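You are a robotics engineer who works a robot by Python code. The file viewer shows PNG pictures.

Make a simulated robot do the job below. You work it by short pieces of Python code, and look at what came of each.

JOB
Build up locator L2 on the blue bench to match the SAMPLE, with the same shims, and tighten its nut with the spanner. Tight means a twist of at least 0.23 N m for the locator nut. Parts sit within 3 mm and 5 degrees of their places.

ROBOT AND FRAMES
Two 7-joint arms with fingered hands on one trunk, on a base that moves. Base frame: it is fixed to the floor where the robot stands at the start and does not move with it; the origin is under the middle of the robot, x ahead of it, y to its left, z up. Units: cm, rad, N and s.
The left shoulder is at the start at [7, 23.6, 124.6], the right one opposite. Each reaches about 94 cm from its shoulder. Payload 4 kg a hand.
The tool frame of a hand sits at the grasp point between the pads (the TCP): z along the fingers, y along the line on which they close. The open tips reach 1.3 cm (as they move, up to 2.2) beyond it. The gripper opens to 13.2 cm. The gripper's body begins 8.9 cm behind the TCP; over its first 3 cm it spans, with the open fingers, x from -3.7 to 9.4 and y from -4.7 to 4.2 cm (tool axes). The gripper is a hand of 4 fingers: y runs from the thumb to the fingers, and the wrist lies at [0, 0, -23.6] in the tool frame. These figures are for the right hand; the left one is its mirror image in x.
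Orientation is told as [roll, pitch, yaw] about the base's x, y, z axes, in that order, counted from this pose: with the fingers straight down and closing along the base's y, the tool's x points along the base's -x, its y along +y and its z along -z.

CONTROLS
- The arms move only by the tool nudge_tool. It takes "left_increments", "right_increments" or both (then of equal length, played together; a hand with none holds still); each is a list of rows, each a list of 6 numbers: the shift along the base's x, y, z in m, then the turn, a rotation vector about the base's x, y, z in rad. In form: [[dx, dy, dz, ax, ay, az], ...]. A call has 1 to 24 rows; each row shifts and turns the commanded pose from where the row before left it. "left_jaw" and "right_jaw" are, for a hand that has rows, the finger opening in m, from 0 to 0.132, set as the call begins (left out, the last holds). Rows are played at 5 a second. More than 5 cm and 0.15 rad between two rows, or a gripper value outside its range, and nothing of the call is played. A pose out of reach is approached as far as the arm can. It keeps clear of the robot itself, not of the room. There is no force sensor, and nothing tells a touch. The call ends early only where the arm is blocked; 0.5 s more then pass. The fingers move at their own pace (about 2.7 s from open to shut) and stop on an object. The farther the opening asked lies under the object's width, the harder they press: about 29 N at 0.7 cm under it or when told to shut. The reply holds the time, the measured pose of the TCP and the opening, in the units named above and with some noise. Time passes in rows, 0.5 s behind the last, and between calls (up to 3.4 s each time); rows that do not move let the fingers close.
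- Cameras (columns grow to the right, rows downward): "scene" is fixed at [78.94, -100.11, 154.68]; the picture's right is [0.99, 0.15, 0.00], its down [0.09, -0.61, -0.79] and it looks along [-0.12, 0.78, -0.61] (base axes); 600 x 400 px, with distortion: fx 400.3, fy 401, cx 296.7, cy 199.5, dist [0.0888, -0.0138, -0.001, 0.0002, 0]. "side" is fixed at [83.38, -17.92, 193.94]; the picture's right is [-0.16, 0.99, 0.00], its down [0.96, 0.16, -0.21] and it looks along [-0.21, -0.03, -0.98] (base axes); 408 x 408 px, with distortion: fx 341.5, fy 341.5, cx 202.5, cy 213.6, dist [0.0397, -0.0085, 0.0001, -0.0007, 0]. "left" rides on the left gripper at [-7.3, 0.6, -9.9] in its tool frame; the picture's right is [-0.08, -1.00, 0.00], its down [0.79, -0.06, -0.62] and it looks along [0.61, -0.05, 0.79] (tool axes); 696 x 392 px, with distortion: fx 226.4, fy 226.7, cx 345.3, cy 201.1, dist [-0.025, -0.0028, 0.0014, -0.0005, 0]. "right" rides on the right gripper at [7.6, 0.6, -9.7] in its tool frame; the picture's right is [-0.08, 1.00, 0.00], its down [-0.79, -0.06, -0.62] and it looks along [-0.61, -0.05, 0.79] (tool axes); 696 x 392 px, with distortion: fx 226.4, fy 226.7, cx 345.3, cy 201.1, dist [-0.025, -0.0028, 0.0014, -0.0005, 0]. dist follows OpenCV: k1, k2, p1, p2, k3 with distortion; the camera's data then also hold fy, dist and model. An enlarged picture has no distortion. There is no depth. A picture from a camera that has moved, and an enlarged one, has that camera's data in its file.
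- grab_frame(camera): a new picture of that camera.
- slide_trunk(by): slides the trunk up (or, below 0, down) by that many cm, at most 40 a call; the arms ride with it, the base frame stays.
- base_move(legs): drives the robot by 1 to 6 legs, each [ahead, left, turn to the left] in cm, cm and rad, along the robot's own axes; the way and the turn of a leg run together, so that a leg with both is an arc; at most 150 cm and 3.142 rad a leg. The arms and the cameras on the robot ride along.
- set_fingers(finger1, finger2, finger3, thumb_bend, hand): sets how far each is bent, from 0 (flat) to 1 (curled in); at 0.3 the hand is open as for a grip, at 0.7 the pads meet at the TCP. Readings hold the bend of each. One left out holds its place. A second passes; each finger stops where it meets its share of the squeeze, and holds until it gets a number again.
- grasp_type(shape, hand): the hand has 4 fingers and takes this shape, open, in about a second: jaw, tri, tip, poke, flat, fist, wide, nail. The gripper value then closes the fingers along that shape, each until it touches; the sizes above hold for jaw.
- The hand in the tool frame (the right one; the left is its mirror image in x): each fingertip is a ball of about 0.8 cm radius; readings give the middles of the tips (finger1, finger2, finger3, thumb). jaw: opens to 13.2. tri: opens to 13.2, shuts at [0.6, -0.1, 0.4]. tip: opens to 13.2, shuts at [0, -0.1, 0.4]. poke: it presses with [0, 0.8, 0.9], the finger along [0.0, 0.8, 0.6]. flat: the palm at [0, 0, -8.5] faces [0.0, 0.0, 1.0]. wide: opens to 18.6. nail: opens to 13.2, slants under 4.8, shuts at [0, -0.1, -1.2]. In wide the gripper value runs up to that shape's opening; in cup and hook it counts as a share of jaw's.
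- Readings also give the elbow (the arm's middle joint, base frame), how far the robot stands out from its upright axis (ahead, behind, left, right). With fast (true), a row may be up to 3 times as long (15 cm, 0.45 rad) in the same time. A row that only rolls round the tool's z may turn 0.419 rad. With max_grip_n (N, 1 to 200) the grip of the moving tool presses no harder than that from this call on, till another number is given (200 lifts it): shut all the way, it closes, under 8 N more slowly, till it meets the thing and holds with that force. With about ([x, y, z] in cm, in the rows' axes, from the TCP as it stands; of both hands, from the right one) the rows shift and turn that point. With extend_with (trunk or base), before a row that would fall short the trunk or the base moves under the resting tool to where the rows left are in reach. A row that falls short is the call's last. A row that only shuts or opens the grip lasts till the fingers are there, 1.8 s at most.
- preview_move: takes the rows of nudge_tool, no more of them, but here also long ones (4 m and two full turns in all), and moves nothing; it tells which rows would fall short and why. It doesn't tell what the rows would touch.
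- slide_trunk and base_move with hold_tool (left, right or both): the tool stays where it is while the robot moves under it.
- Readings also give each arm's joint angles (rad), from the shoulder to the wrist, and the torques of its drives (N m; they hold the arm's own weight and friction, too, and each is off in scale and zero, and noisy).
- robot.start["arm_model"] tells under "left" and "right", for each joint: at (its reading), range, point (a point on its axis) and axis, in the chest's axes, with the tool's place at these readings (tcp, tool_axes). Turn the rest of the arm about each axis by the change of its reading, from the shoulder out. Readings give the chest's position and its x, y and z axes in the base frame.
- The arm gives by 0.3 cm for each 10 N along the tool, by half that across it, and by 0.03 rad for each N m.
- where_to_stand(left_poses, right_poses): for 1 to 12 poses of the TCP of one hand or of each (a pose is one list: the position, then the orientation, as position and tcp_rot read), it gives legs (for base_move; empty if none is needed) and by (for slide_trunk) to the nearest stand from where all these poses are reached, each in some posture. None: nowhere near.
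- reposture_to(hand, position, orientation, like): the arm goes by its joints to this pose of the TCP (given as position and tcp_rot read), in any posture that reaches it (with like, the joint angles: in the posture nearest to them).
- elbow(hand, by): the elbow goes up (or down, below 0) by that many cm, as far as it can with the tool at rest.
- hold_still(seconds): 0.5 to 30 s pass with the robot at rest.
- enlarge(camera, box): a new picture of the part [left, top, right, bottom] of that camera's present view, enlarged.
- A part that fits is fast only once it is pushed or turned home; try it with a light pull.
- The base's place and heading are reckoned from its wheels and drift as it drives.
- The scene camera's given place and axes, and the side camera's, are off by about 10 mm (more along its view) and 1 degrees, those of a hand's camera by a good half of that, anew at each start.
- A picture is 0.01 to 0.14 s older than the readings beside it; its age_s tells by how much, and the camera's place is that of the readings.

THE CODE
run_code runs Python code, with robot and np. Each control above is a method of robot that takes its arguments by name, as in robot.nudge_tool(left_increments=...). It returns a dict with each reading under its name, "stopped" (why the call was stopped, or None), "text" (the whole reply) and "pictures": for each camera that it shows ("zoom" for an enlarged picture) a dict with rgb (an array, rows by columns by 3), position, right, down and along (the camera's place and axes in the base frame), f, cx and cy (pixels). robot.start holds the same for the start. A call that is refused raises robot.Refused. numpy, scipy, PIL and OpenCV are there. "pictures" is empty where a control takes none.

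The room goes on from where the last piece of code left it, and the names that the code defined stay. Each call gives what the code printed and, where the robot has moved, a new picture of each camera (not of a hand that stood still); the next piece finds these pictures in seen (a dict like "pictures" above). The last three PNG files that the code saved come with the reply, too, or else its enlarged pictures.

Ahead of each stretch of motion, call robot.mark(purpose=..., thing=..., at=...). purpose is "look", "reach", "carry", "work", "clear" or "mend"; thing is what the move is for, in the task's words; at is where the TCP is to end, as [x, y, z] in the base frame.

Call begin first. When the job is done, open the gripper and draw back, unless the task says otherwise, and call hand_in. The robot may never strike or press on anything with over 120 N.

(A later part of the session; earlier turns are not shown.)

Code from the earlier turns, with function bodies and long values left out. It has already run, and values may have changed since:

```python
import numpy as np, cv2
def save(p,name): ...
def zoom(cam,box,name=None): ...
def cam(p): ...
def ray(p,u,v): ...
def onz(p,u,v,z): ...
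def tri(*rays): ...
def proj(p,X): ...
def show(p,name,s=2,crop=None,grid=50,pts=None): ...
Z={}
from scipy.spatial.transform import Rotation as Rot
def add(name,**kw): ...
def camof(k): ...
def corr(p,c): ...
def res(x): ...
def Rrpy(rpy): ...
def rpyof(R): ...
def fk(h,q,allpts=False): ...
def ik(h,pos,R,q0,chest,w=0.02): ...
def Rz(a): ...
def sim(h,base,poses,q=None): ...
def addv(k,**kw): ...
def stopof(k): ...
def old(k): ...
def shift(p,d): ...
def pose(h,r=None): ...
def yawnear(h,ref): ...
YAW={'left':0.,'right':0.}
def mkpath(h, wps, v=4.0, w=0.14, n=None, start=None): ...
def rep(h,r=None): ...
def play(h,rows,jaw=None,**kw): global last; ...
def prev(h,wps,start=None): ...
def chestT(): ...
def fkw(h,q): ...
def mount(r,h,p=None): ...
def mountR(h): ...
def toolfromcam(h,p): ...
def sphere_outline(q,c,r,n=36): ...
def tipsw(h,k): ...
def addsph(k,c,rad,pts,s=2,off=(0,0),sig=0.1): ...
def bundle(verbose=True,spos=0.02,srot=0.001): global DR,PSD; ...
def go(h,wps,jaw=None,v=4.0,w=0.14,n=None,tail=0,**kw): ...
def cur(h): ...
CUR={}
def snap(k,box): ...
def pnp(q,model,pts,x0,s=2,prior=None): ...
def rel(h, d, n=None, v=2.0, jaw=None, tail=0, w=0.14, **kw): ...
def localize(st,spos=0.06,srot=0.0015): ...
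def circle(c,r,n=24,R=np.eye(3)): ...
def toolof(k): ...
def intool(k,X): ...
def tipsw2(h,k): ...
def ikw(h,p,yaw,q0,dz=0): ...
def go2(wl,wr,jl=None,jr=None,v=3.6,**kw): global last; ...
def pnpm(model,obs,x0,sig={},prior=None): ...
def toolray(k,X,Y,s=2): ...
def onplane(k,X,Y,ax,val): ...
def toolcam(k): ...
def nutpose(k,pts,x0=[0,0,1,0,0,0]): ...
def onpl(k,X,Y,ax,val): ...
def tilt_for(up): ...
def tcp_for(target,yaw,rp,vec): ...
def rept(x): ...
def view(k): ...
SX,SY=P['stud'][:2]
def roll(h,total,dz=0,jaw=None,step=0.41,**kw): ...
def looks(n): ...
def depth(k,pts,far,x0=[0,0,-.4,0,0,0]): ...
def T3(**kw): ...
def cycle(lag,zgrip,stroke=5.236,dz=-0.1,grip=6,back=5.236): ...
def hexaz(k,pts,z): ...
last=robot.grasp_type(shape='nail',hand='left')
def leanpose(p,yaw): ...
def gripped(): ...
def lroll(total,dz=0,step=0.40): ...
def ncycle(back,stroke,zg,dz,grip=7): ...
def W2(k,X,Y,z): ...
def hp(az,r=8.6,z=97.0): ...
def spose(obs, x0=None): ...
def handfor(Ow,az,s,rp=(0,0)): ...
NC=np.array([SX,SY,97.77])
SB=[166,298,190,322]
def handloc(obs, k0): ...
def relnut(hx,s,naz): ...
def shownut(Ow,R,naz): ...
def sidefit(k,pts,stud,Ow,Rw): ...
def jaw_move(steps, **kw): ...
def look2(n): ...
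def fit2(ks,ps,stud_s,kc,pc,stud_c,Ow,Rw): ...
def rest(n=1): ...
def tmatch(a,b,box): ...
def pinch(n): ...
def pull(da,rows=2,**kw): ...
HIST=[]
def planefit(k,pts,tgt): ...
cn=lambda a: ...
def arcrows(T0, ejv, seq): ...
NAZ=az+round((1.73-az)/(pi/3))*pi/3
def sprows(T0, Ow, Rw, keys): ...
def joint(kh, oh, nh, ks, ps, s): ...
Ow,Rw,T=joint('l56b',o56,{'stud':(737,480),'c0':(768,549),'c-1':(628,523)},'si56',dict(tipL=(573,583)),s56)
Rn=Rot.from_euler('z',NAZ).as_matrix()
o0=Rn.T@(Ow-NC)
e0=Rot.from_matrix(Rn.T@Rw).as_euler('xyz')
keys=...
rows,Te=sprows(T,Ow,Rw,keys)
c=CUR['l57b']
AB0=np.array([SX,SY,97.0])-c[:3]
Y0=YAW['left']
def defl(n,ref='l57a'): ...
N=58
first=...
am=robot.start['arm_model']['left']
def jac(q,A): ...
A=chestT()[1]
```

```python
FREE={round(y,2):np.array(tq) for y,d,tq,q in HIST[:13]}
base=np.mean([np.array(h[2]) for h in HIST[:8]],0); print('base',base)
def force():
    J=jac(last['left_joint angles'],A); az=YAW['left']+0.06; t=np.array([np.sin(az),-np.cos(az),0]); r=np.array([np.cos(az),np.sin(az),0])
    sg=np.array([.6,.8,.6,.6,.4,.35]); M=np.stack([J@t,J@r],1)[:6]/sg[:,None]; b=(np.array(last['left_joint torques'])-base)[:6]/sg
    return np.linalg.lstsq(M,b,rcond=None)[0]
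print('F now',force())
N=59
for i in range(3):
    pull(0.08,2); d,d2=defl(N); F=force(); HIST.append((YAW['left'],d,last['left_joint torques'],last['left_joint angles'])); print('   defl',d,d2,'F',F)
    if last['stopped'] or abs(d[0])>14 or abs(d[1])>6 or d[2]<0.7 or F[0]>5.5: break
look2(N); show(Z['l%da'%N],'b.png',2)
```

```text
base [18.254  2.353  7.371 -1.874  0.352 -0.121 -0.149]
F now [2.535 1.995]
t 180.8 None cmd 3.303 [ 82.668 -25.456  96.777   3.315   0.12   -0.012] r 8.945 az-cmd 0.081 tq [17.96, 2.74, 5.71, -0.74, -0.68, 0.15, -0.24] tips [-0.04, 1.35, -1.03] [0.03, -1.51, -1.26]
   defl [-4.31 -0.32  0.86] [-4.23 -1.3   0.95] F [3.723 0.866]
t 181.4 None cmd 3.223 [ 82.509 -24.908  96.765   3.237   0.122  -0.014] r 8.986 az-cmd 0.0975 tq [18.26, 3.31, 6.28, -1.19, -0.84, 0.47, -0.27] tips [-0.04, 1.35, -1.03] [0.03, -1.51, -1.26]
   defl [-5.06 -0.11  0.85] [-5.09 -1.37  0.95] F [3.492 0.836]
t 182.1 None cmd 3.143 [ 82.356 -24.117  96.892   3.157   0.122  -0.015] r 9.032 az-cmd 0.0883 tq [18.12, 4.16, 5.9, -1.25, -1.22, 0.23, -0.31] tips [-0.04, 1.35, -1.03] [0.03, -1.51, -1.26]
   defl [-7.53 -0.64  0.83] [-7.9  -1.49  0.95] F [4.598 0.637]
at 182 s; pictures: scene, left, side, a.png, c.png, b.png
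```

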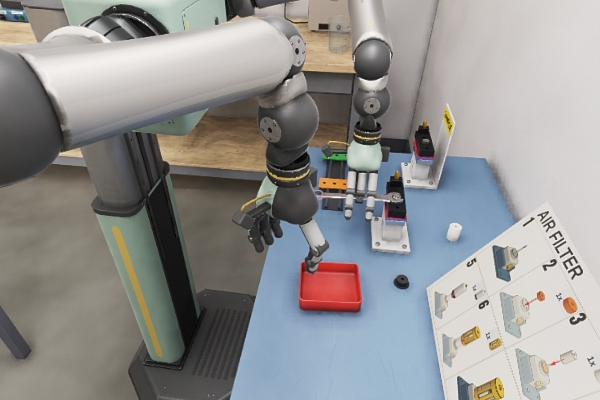

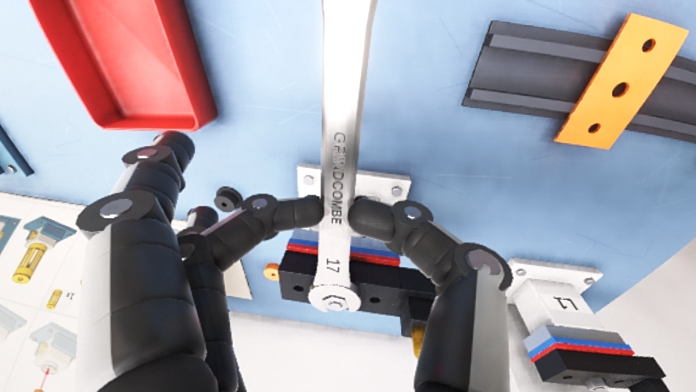

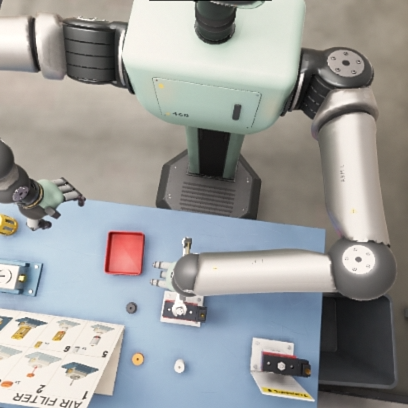

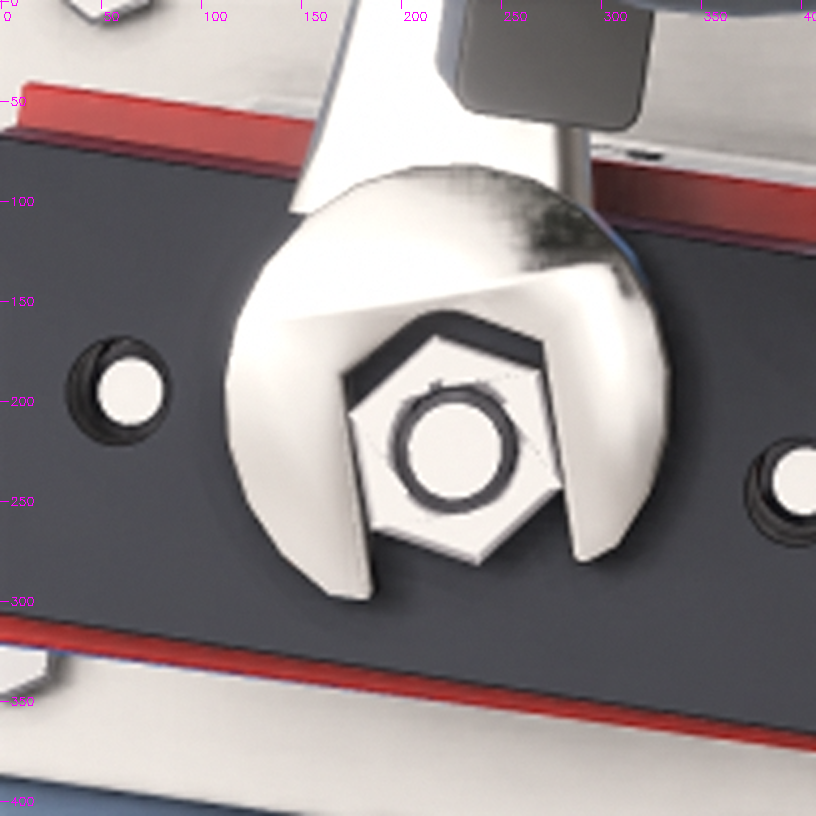

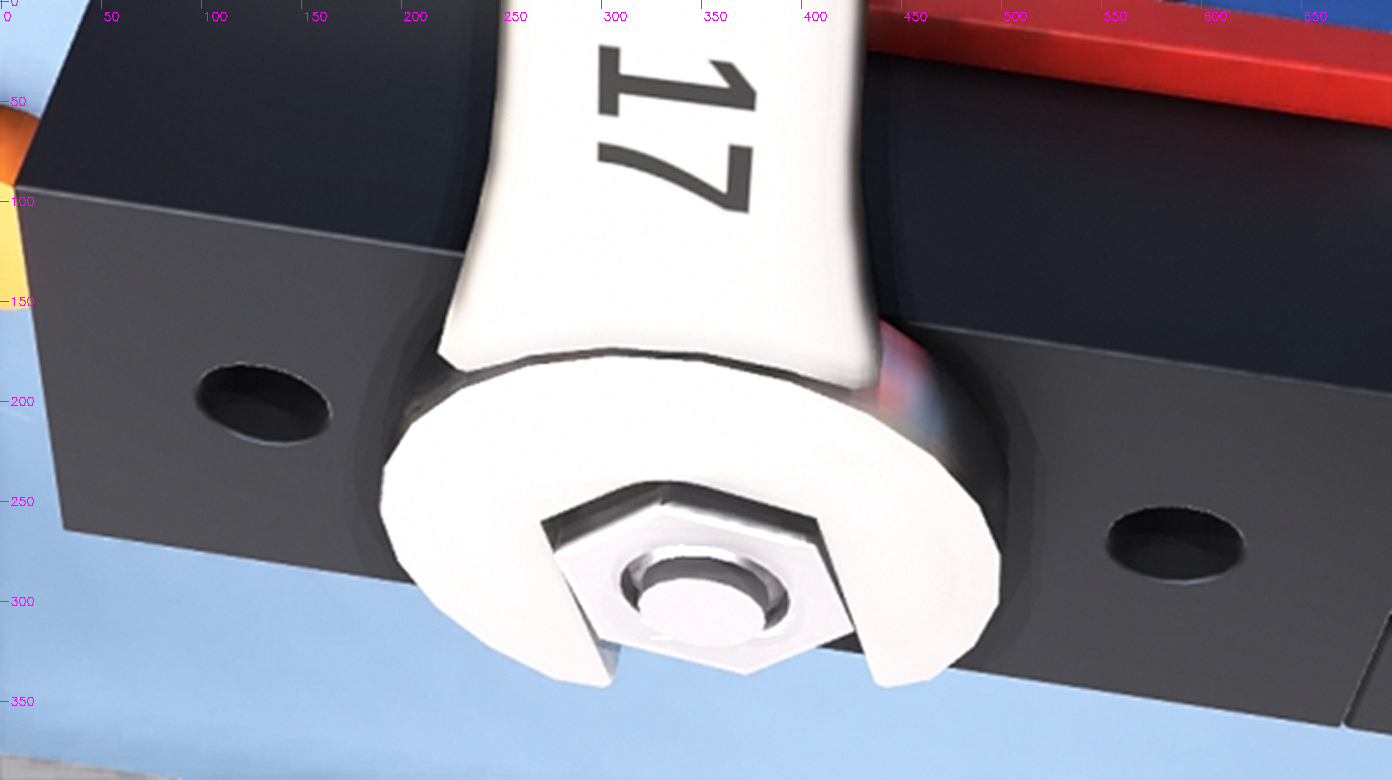

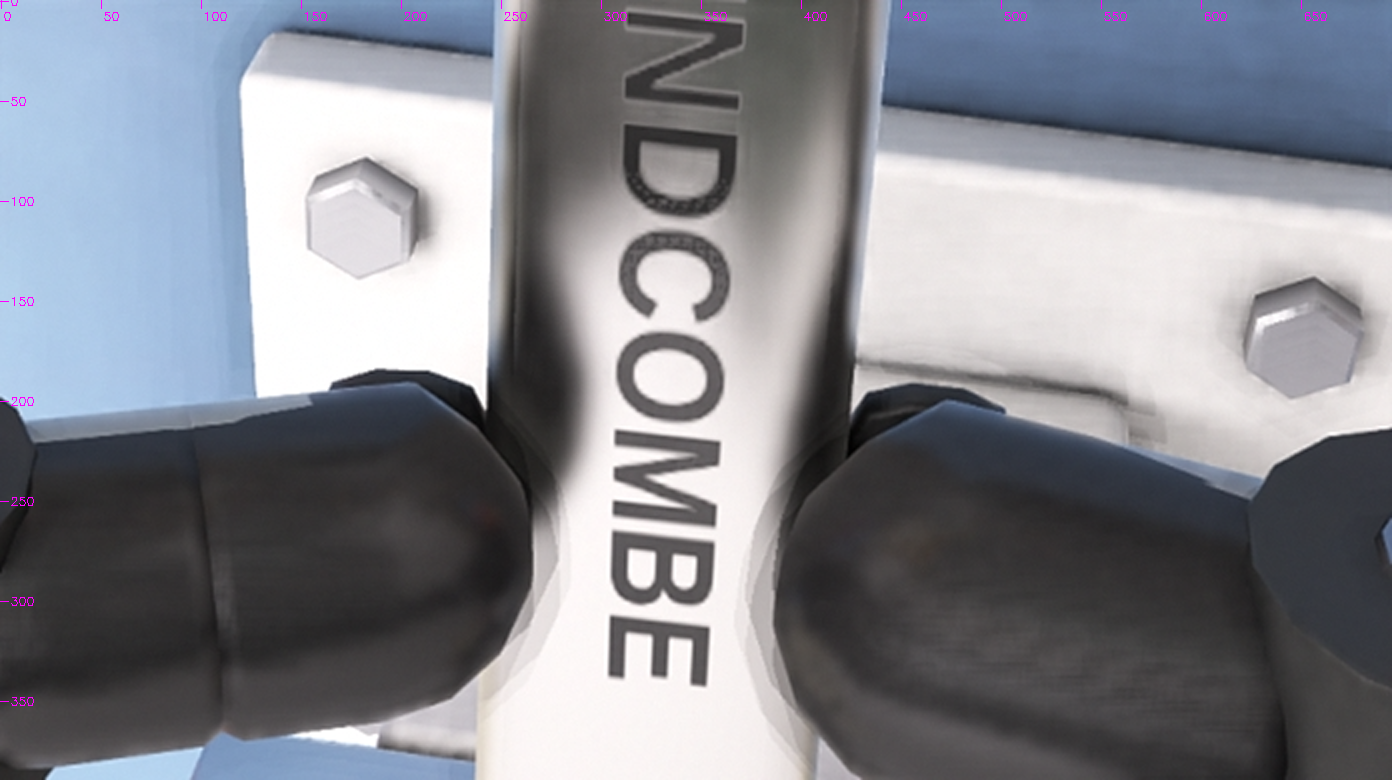

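```python
print(hexaz('si59',[(436,335),(538,372),(561,487),(478,565),(372,526),(349,414)],97.76))
N=60
robot.mark(purpose='work',thing='locator nut, with the spanner',at=[float(SX+8.95*np.cos(2.9)),float(SY+8.95*np.sin(2.9)),96.8])
for i in range(4):
    pull(0.08,2); d,d2=defl(N); F=force(); HIST.append((YAW['left'],d,last['left_joint torques'],last['left_joint angles'])); print('   defl',d,d2,'F',F)
    if last['stopped'] or abs(d2[0])>20 or abs(d[1])>6 or d[2]<0.7 or F[0]>6.8: break
look2(N); show(Z['l%da'%N],'b.png',2)
```

```text
centre [ 91.348 -23.299  97.76 ] r 0.9690403206781477 corner az 0.3597539856068788 20.61238503828432
0.3597539856068788
t 182.9 None cmd 3.063 [ 82.34  -23.378  96.866   3.077   0.124  -0.017] r 9.012 az-cmd 0.0862 tq [17.74, 3.91, 5.56, -0.14, -1.56, 0.34, -0.21] tips [-0.04, 1.35, -1.03] [0.03, -1.51, -1.26]
   defl [-9.39 -0.44  0.82] [-9.91 -2.04  0.95] F [5.332 2.503]
t 183.8 None cmd 2.983 [ 82.387 -22.833  96.793   2.996   0.122  -0.011] r 8.978 az-cmd 0.1056 tq [18.21, 4.13, 4.44, -1.19, -1.85, 0.16, -0.26] tips [-0.04, 1.35, -1.03] [0.03, -1.51, -1.26]
   defl [-10.83  -0.43   0.79] [-11.95  -2.27   0.94] F [6.749 1.711]
t 184.4 None cmd 2.903 [ 82.45  -22.002  96.812   2.917   0.127  -0.014] r 8.997 az-cmd 0.0928 tq [18.02, 4.39, 4.83, -0.96, -1.99, 0.25, -0.36] tips [-0.04, 1.35, -1.03] [0.03, -1.43, -1.16]
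   defl [-13.04  -0.21   0.79] [-14.05  -3.02   0.94] F [6.459 2.63 ]
t 185.3 None cmd 2.823 [ 82.555 -21.496  96.866   2.837   0.125  -0.013] r 8.981 az-cmd 0.1154 tq [17.92, 4.68, 4.92, -1.15, -2.06, 0.06, -0.37] tips [-0.01, 1.5, -0.86] [0.03, -1.43, -1.16]
   defl [-20.01  -4.52   0.71] [-20.91  -7.3    0.94] F [6.422 2.788]
at 185 s; pictures: scene, left, side, a.png, c.png, b.png
```

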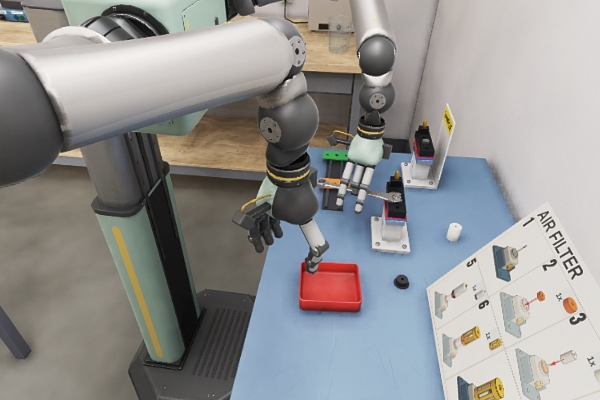

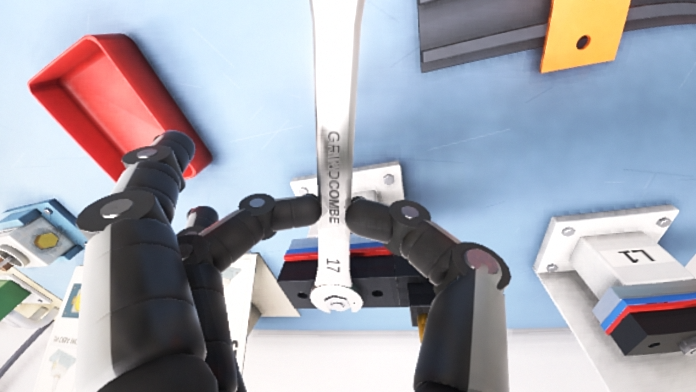

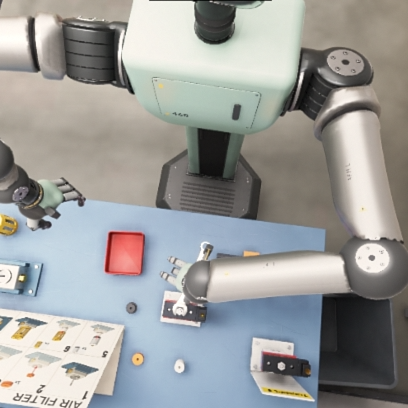

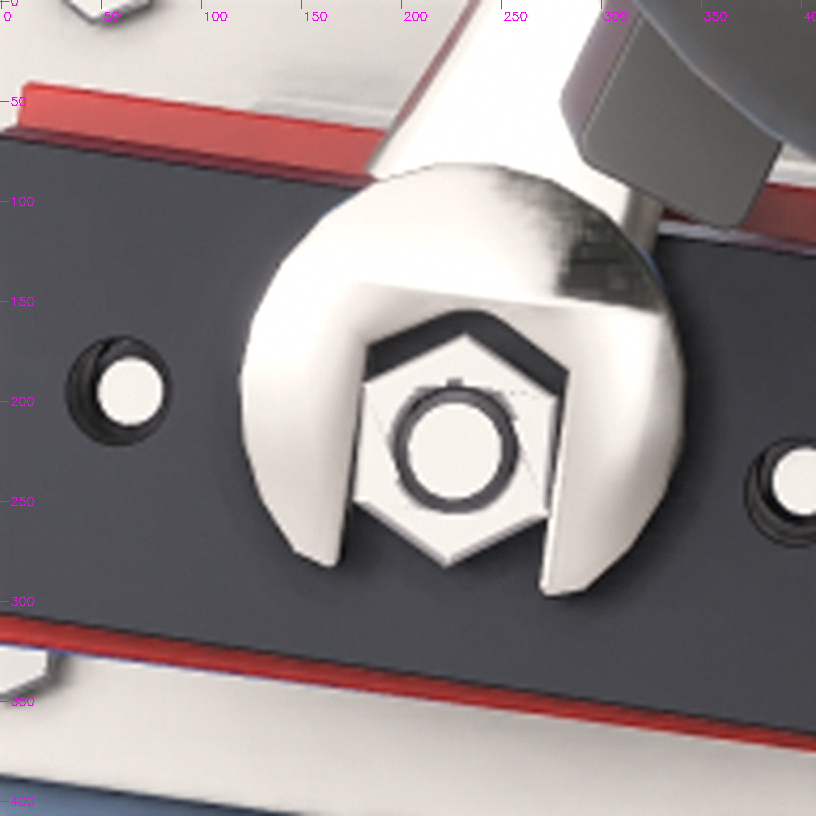

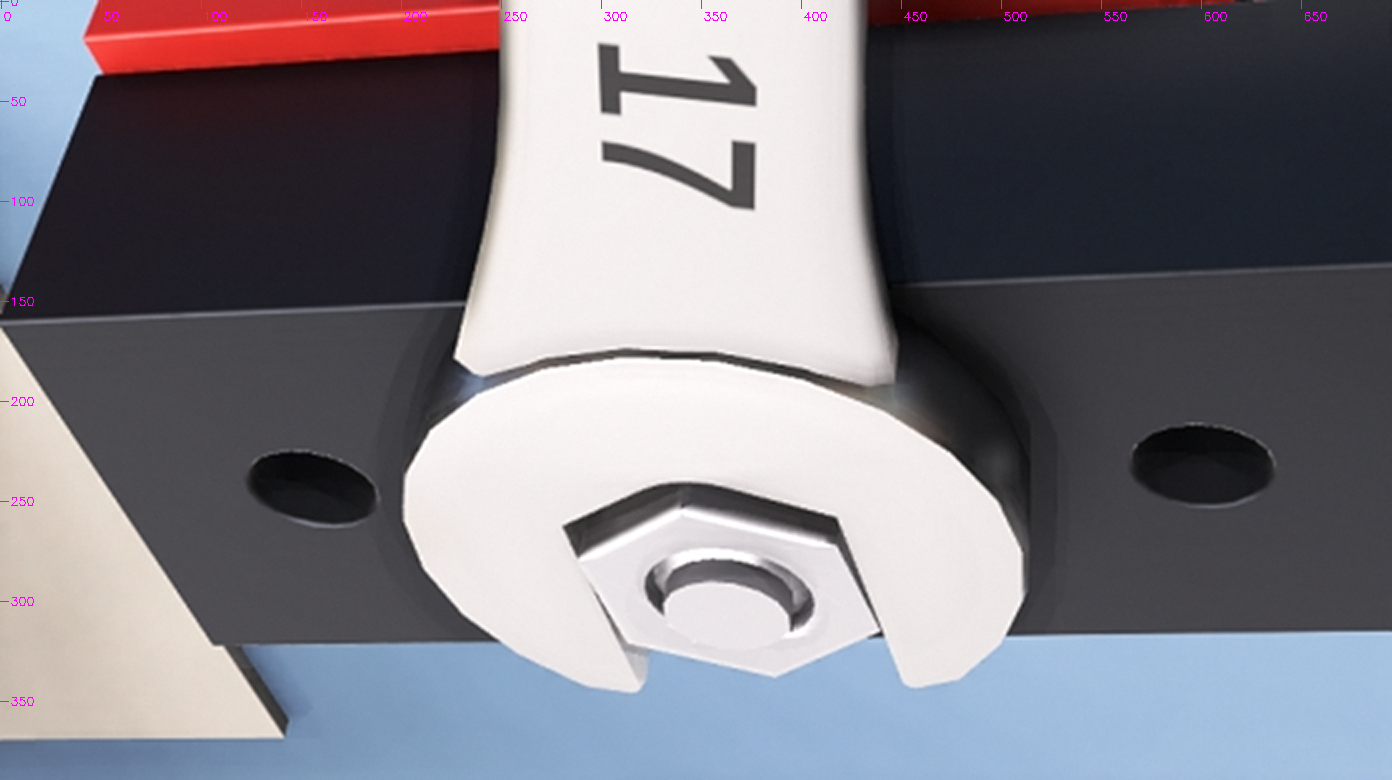

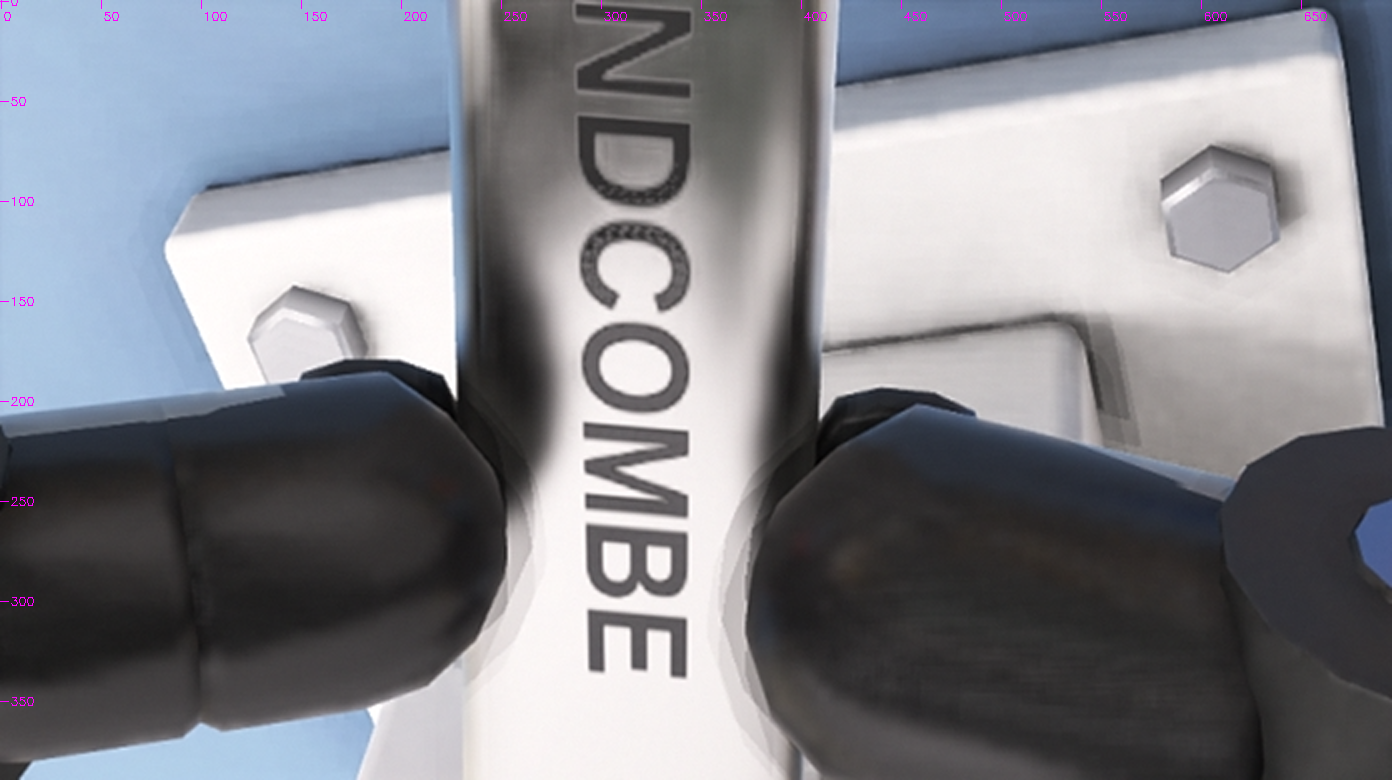

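```python
TIGHT=hexaz('si60',[(466,333),(557,398),(546,514),(446,568),(353,499),(364,385)],97.76)
c=cur('left'); robot.mark(purpose='clear',thing='spanner, off the locator nut',at=[float(SX+11.2*np.cos(3.02)),float(SY+11.2*np.sin(3.02)),97.0])
pull(-0.085,2); d,d2=defl(61); print(d,d2,force())
look2(61); show(Z['l61a'],'b.png',2)
```

```text
centre [ 91.345 -23.302  97.76 ] r 0.9720816794092303 corner az 0.08018679333152397 4.594364830584097
t 186.6 None cmd 2.908 [ 82.509 -21.835  96.815   2.919   0.117  -0.012] r 8.965 az-cmd 0.0685 tq [18.24, 3.04, 7.92, -2.43, 0.31, -0.52, -0.07] tips [0.01, 1.42, -1.01] [0.03, -1.43, -1.16]
[-13.16  -2.47   0.85] [-11.76  -5.58   0.94] [-0.056 -1.218]
at 187 s; pictures: scene, left, side, a.png, c.png, b.png
```

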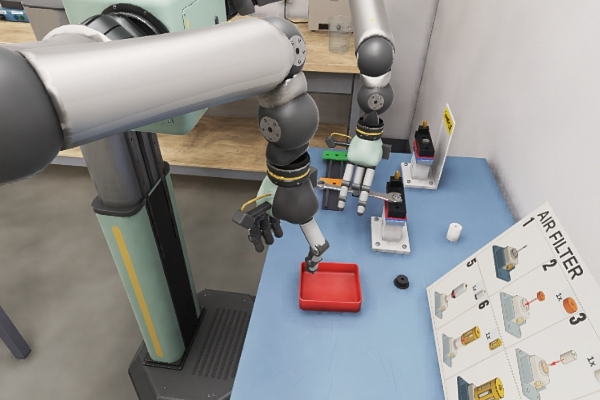

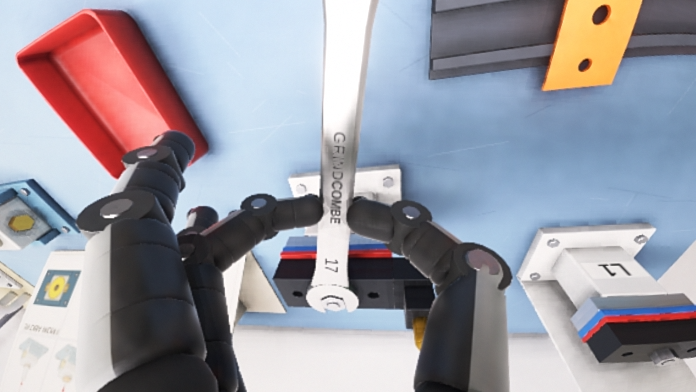

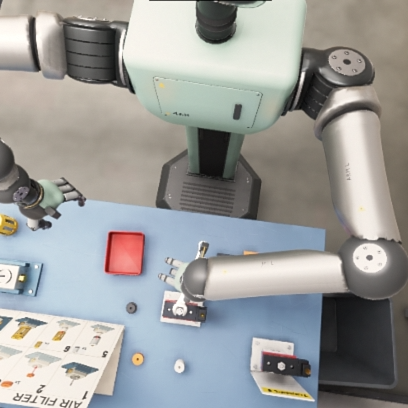

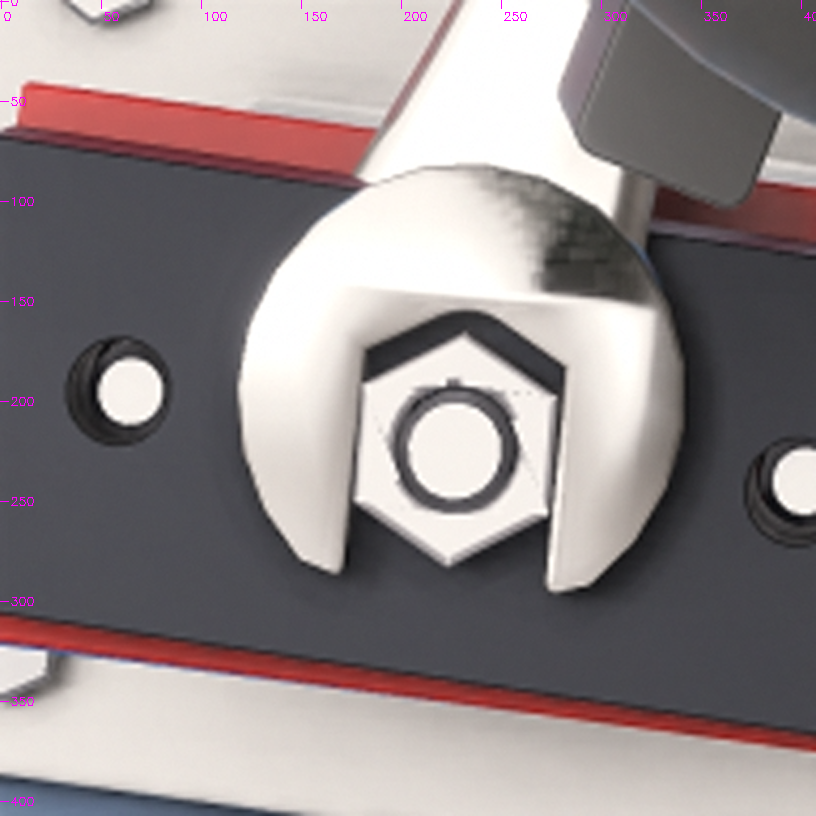

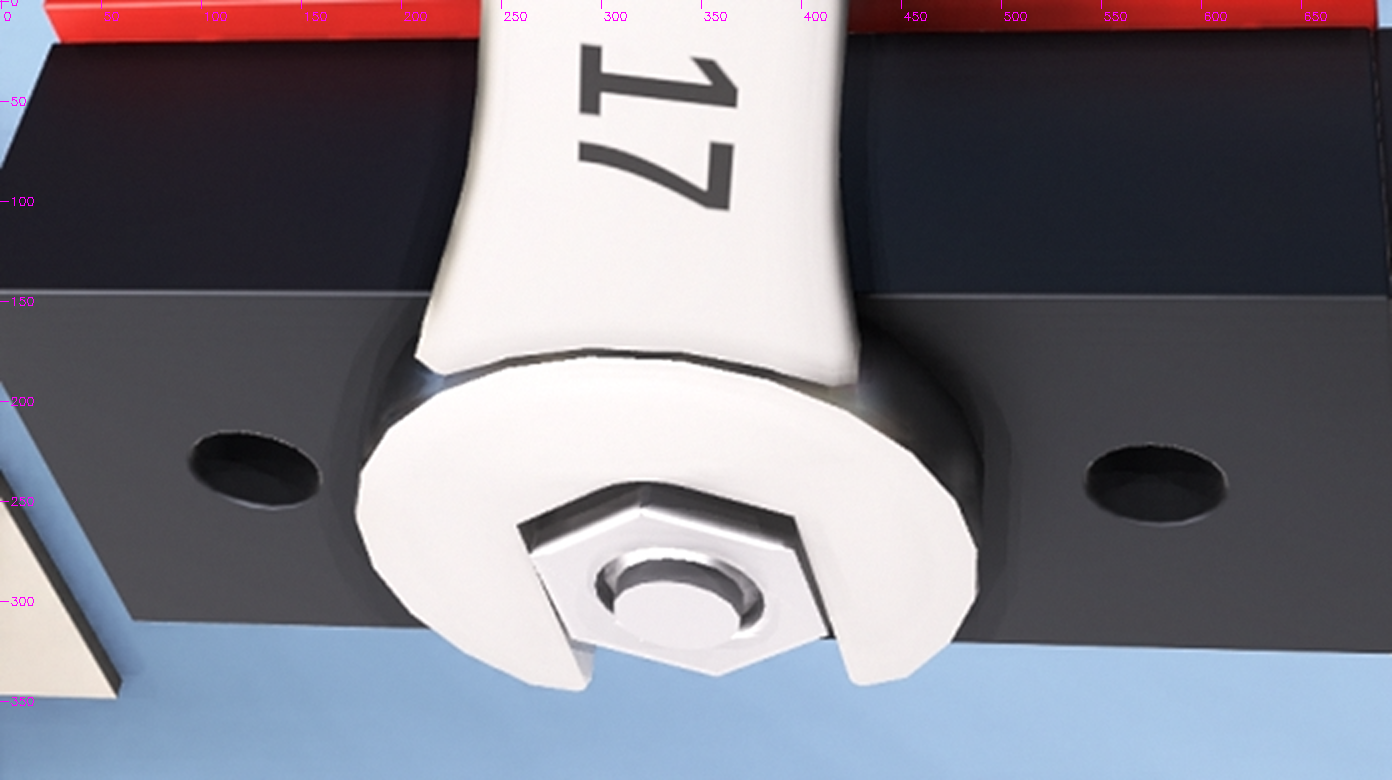

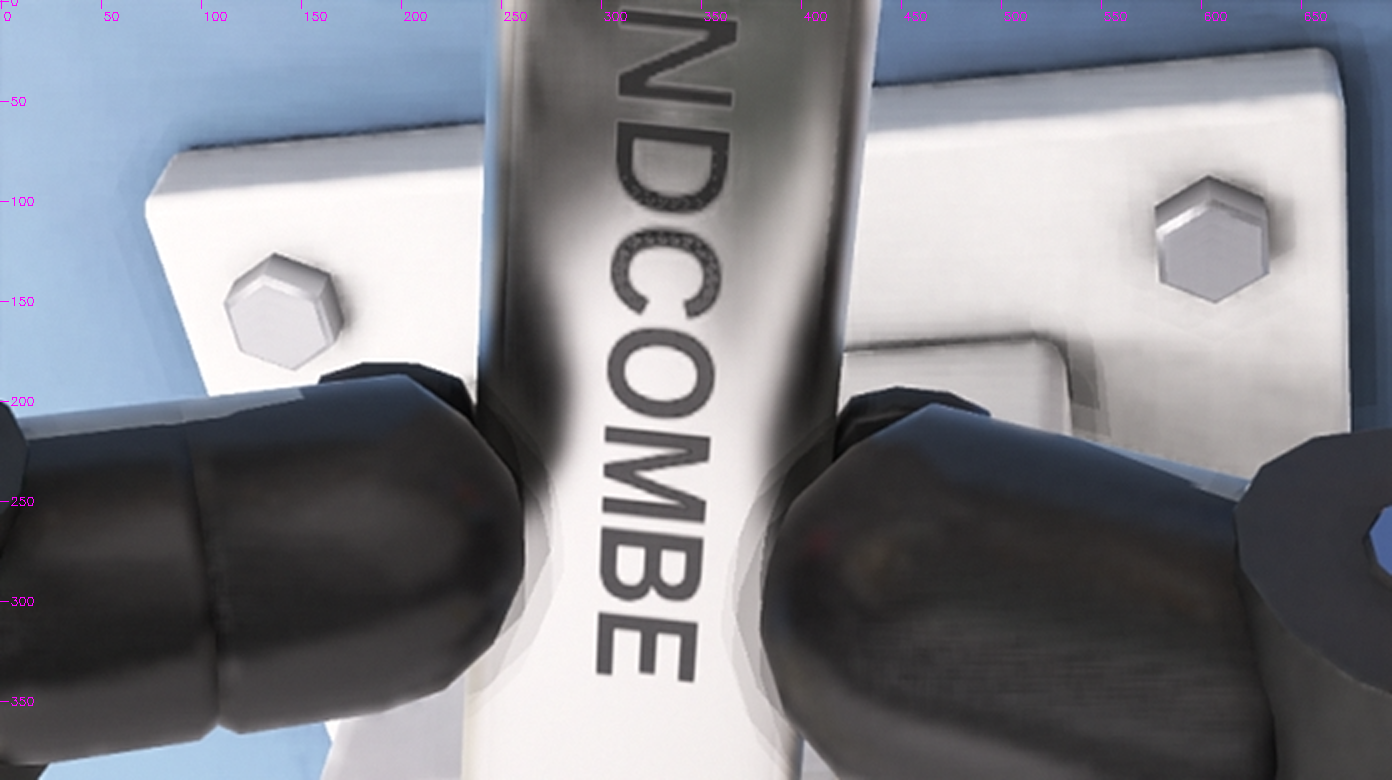

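```python
NAZ=0.085; ej=np.array([np.cos(NAZ),np.sin(NAZ),0]); el=np.array([-ej[1],ej[0],0])
jaw_move([[-0.3,-0.02,0.04],[-0.7,0,0.12],[-0.9,0,0.3]])
Z['si62']=zoom('side',SB); show(Z['si62'],'a.png',2)
d,d2=defl(62); print(d,d2)
if not last['stopped'] and abs(d2[1])<15:
    c=cur('left'); PX,PY=98.6,-7.3
    robot.mark(purpose='carry',thing='spanner',at=[PX,PY,85.1])
    go('left',[[c[0]-.1,c[1]+.6,101.6,2.94,.115,0],[84,-16.5,103.8,3.03,.11,0],[94,-9.6,103.8,3.18,.11,0],[PX-.1,-8.1,100.5,3.22,.11,0],[PX,-8.0,90,3.22,.11,0],[PX,PY,86.3,3.22,.11,0]],v=2.8,w=0.1)
    snap('l62b',[290,255,380,320]); show(Z['l62b'],'b.png',2)
    Z['sc62']=zoom('scene',[365,165,465,232]); show(Z['sc62'],'c.png',2)
```

```text
t 187.7 stop None left [80.6, -22.07, 97.32] [0.115, -0.013, 2.921] w 0.94 
 q [1.826, 0.253, -2.054, 1.873, -0.986, 0.147, 1.391] tq [16.83, 2.74, 7.68, -1.87, 0.56, -0.05, -0.23] 
 tips [[-2.29, 7.79, 0.37], [-0.06, 1.33, -1.15], [2.33, 7.84, 0.43], [0.07, -1.62, -1.15]] bend [0.27, 0.72, 0.26, 0.56] chest [35.88, -22.64, 133.54]
[ 80.571 -22.114  97.255   2.921   0.117  -0.013]
[10.39  1.47  0.79] [3.88 5.85 0.93]
t 191.7 stop None left [98.7, -7.16, 86.31] [0.11, 0.005, -3.065] w 0.86 
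 q [1.583, 0.321, -2.213, 1.166, -0.874, 0.3, 1.03] tq [22.77, 1.68, 6.46, -2.57, 0.36, -0.11, -0.11] 
 tips [[-2.29, 7.79, 0.37], [0.02, 1.38, -0.96], [2.33, 7.84, 0.43], [-0.04, -1.52, -1.17]] bend [0.27, 0.72, 0.26, 0.57] chest [35.92, -22.55, 133.59]
 cam pose [98.679 -7.179 86.337  3.217  0.111  0.005] err [ 0.079  0.121  0.037 -0.003  0.001  0.005]
at 192 s; pictures: scene, left, side, a.png, b.png, c.png
```

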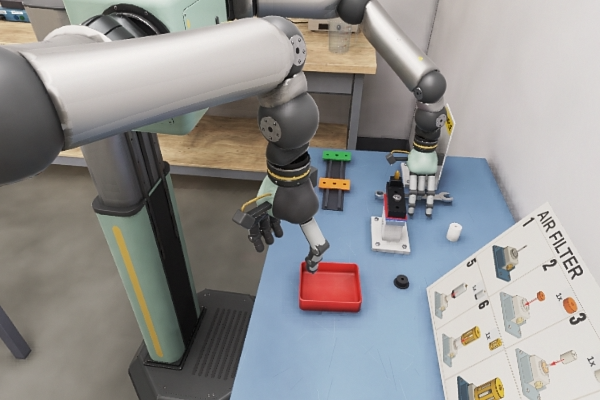

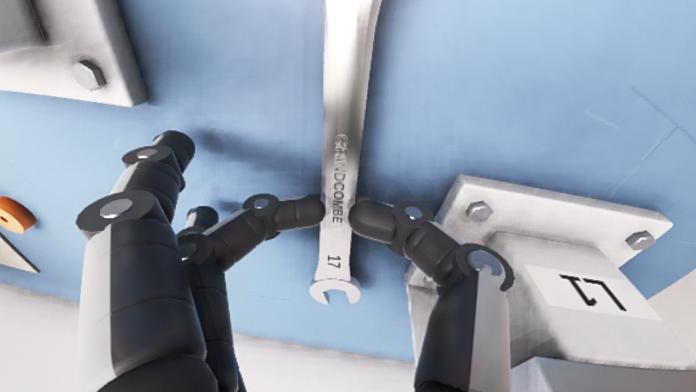

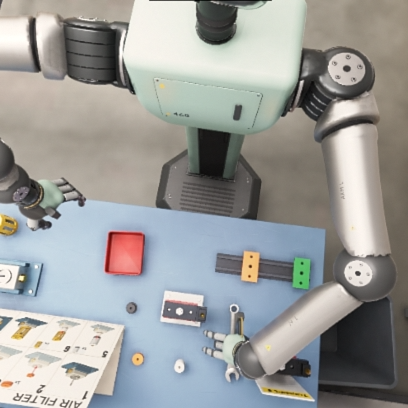

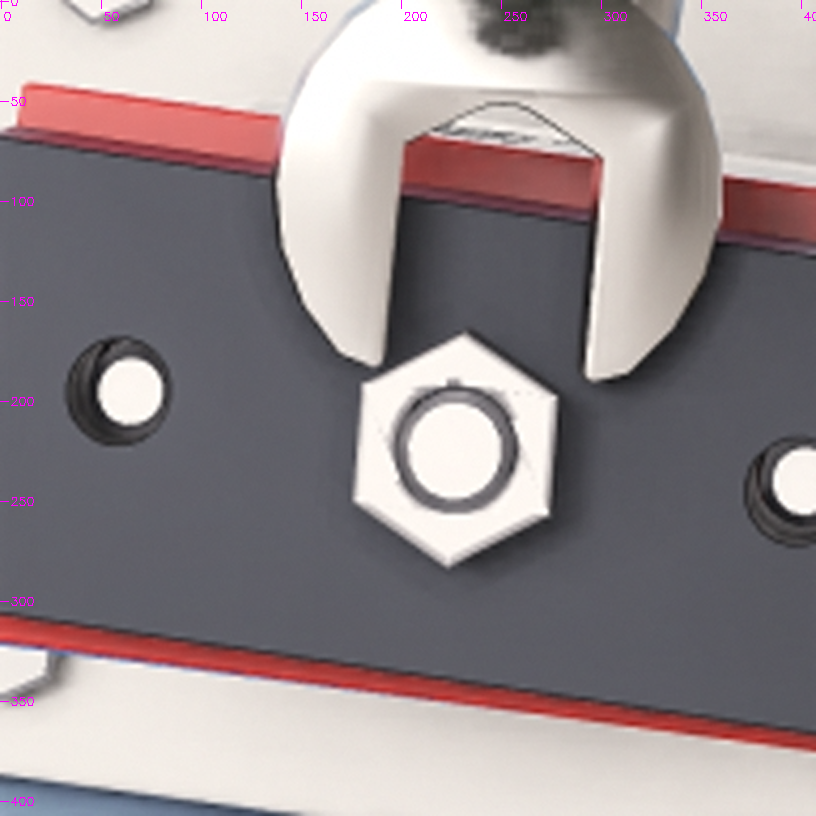

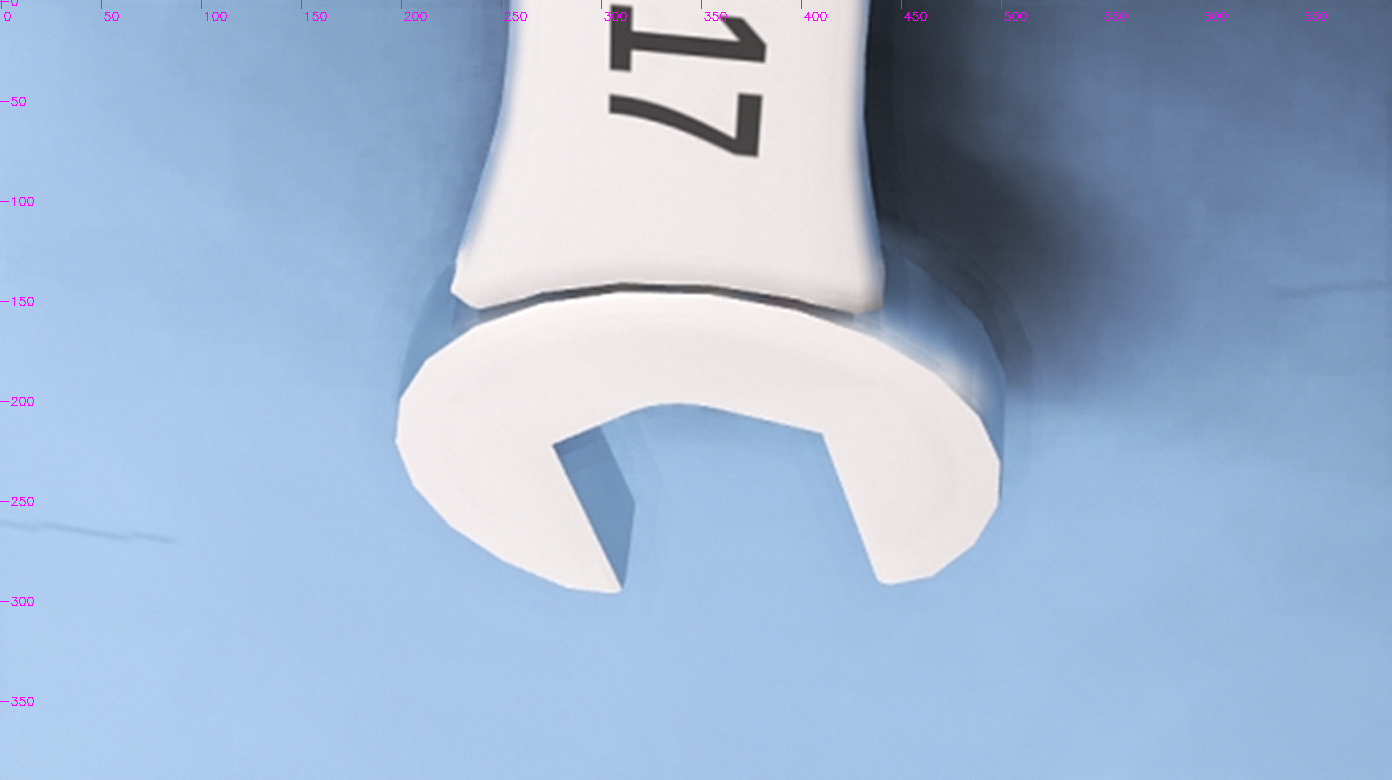

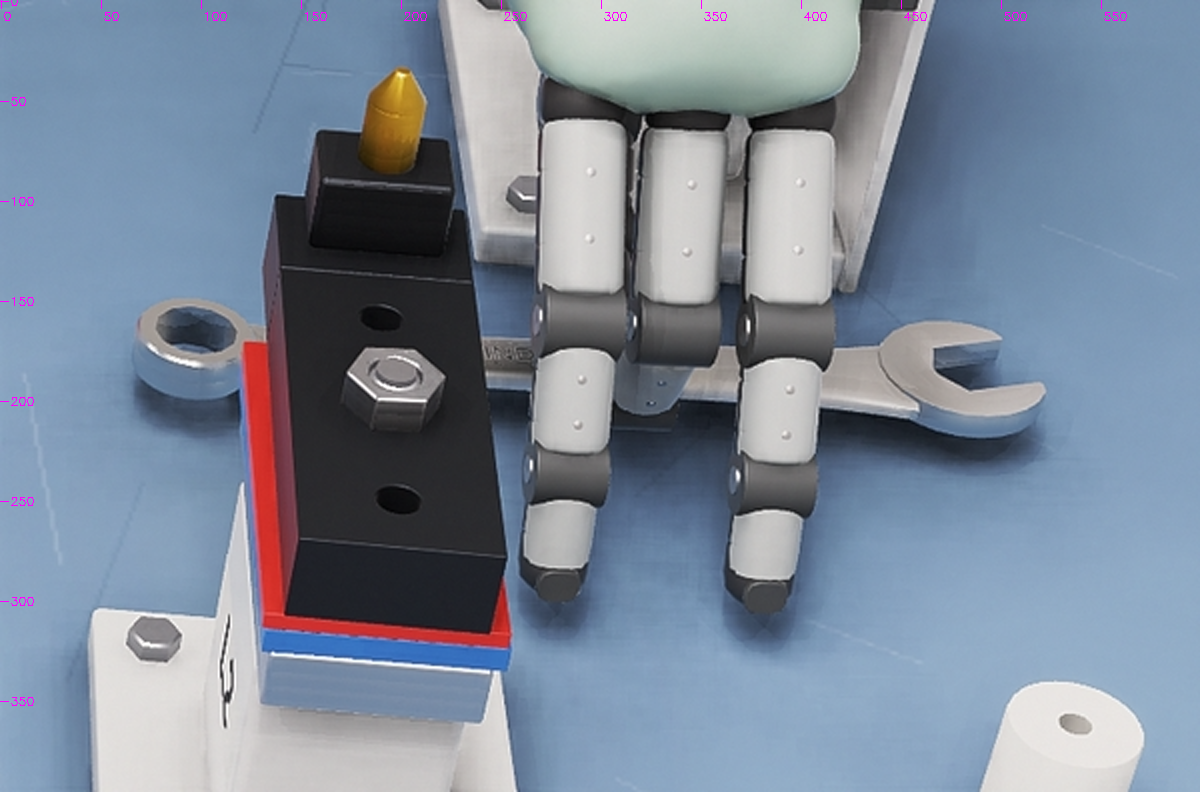

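```python
play('left',[[0,0,-0.005,0,0,0],[0,0,-0.005,0,0,0],[0,0,-0.0025,0,0,0]]); rep('left')
snap('l63b',[290,255,380,320]); show(Z['l63b'],'a.png',2)
if not last['stopped']:
    robot.mark(purpose='clear',thing='spanner',at=[84,0,112])
    play('left',[[0.]*6],jaw=3.2); rep('left')
    c=cur('left')
    go('left',[[c[0],c[1]-0.05,86.6,3.22,.11,0],[c[0],-7.9,89,3.22,.07,0]],n=3)
    g=robot.grab_frame(camera='left')['pictures']['left']; show(g,'b.png',2)
    Z['sc63']=zoom('scene',[365,165,465,232]); show(Z['sc63'],'c.png',2)
```

```text
t 192.7 stop None left [98.73, -7.19, 85.28] [0.111, 0.005, -3.065] w 0.87 
 q [1.559, 0.311, -2.215, 1.136, -0.86, 0.3, 1.019] tq [20.43, 1.39, 5.56, -2.23, 0.22, -0.13, -0.18] 
 tips [[-2.29, 7.79, 0.37], [0.02, 1.38, -0.96], [2.33, 7.84, 0.43], [-0.04, -1.52, -1.17]] bend [0.27, 0.72, 0.26, 0.56] chest [35.83, -22.53, 133.63]
t 194.8 stop None left [98.54, -7.14, 85.0] [0.109, 0.005, -3.064] w 3.15 
 q [1.557, 0.311, -2.217, 1.14, -0.86, 0.295, 1.023] tq [21.34, 2.43, 6.53, -2.52, 0.37, -0.13, -0.15] 
 tips [[-2.26, 10.17, -1.23], [-0.06, 2.4, -1.08], [2.27, 10.18, -1.24], [0.04, -2.65, -1.14]] bend [0.02, 0.65, 0.01, 0.5] chest [35.87, -22.52, 133.62]
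t 195.9 stop None left [98.57, -7.94, 89.08] [0.07, -0.004, -3.062] w 3.15 
 q [1.632, 0.3, -2.194, 1.187, -0.955, 0.307, 1.051] tq [20.99, 1.58, 6.33, -2.43, 0.21, 0.02, -0.2] 
 tips [[-2.26, 10.17, -1.23], [-0.06, 2.4, -1.08], [2.27, 10.18, -1.24], [0.04, -2.65, -1.14]] bend [0.02, 0.65, 0.01, 0.5] chest [35.88, -22.55, 133.62]
 cam pose [98.61  -7.908 89.047  3.22   0.072 -0.004] err [ 0.029 -0.008  0.047 -0.     0.002 -0.004]
at 196 s; pictures: scene, left, side, a.png, b.png, c.png
```

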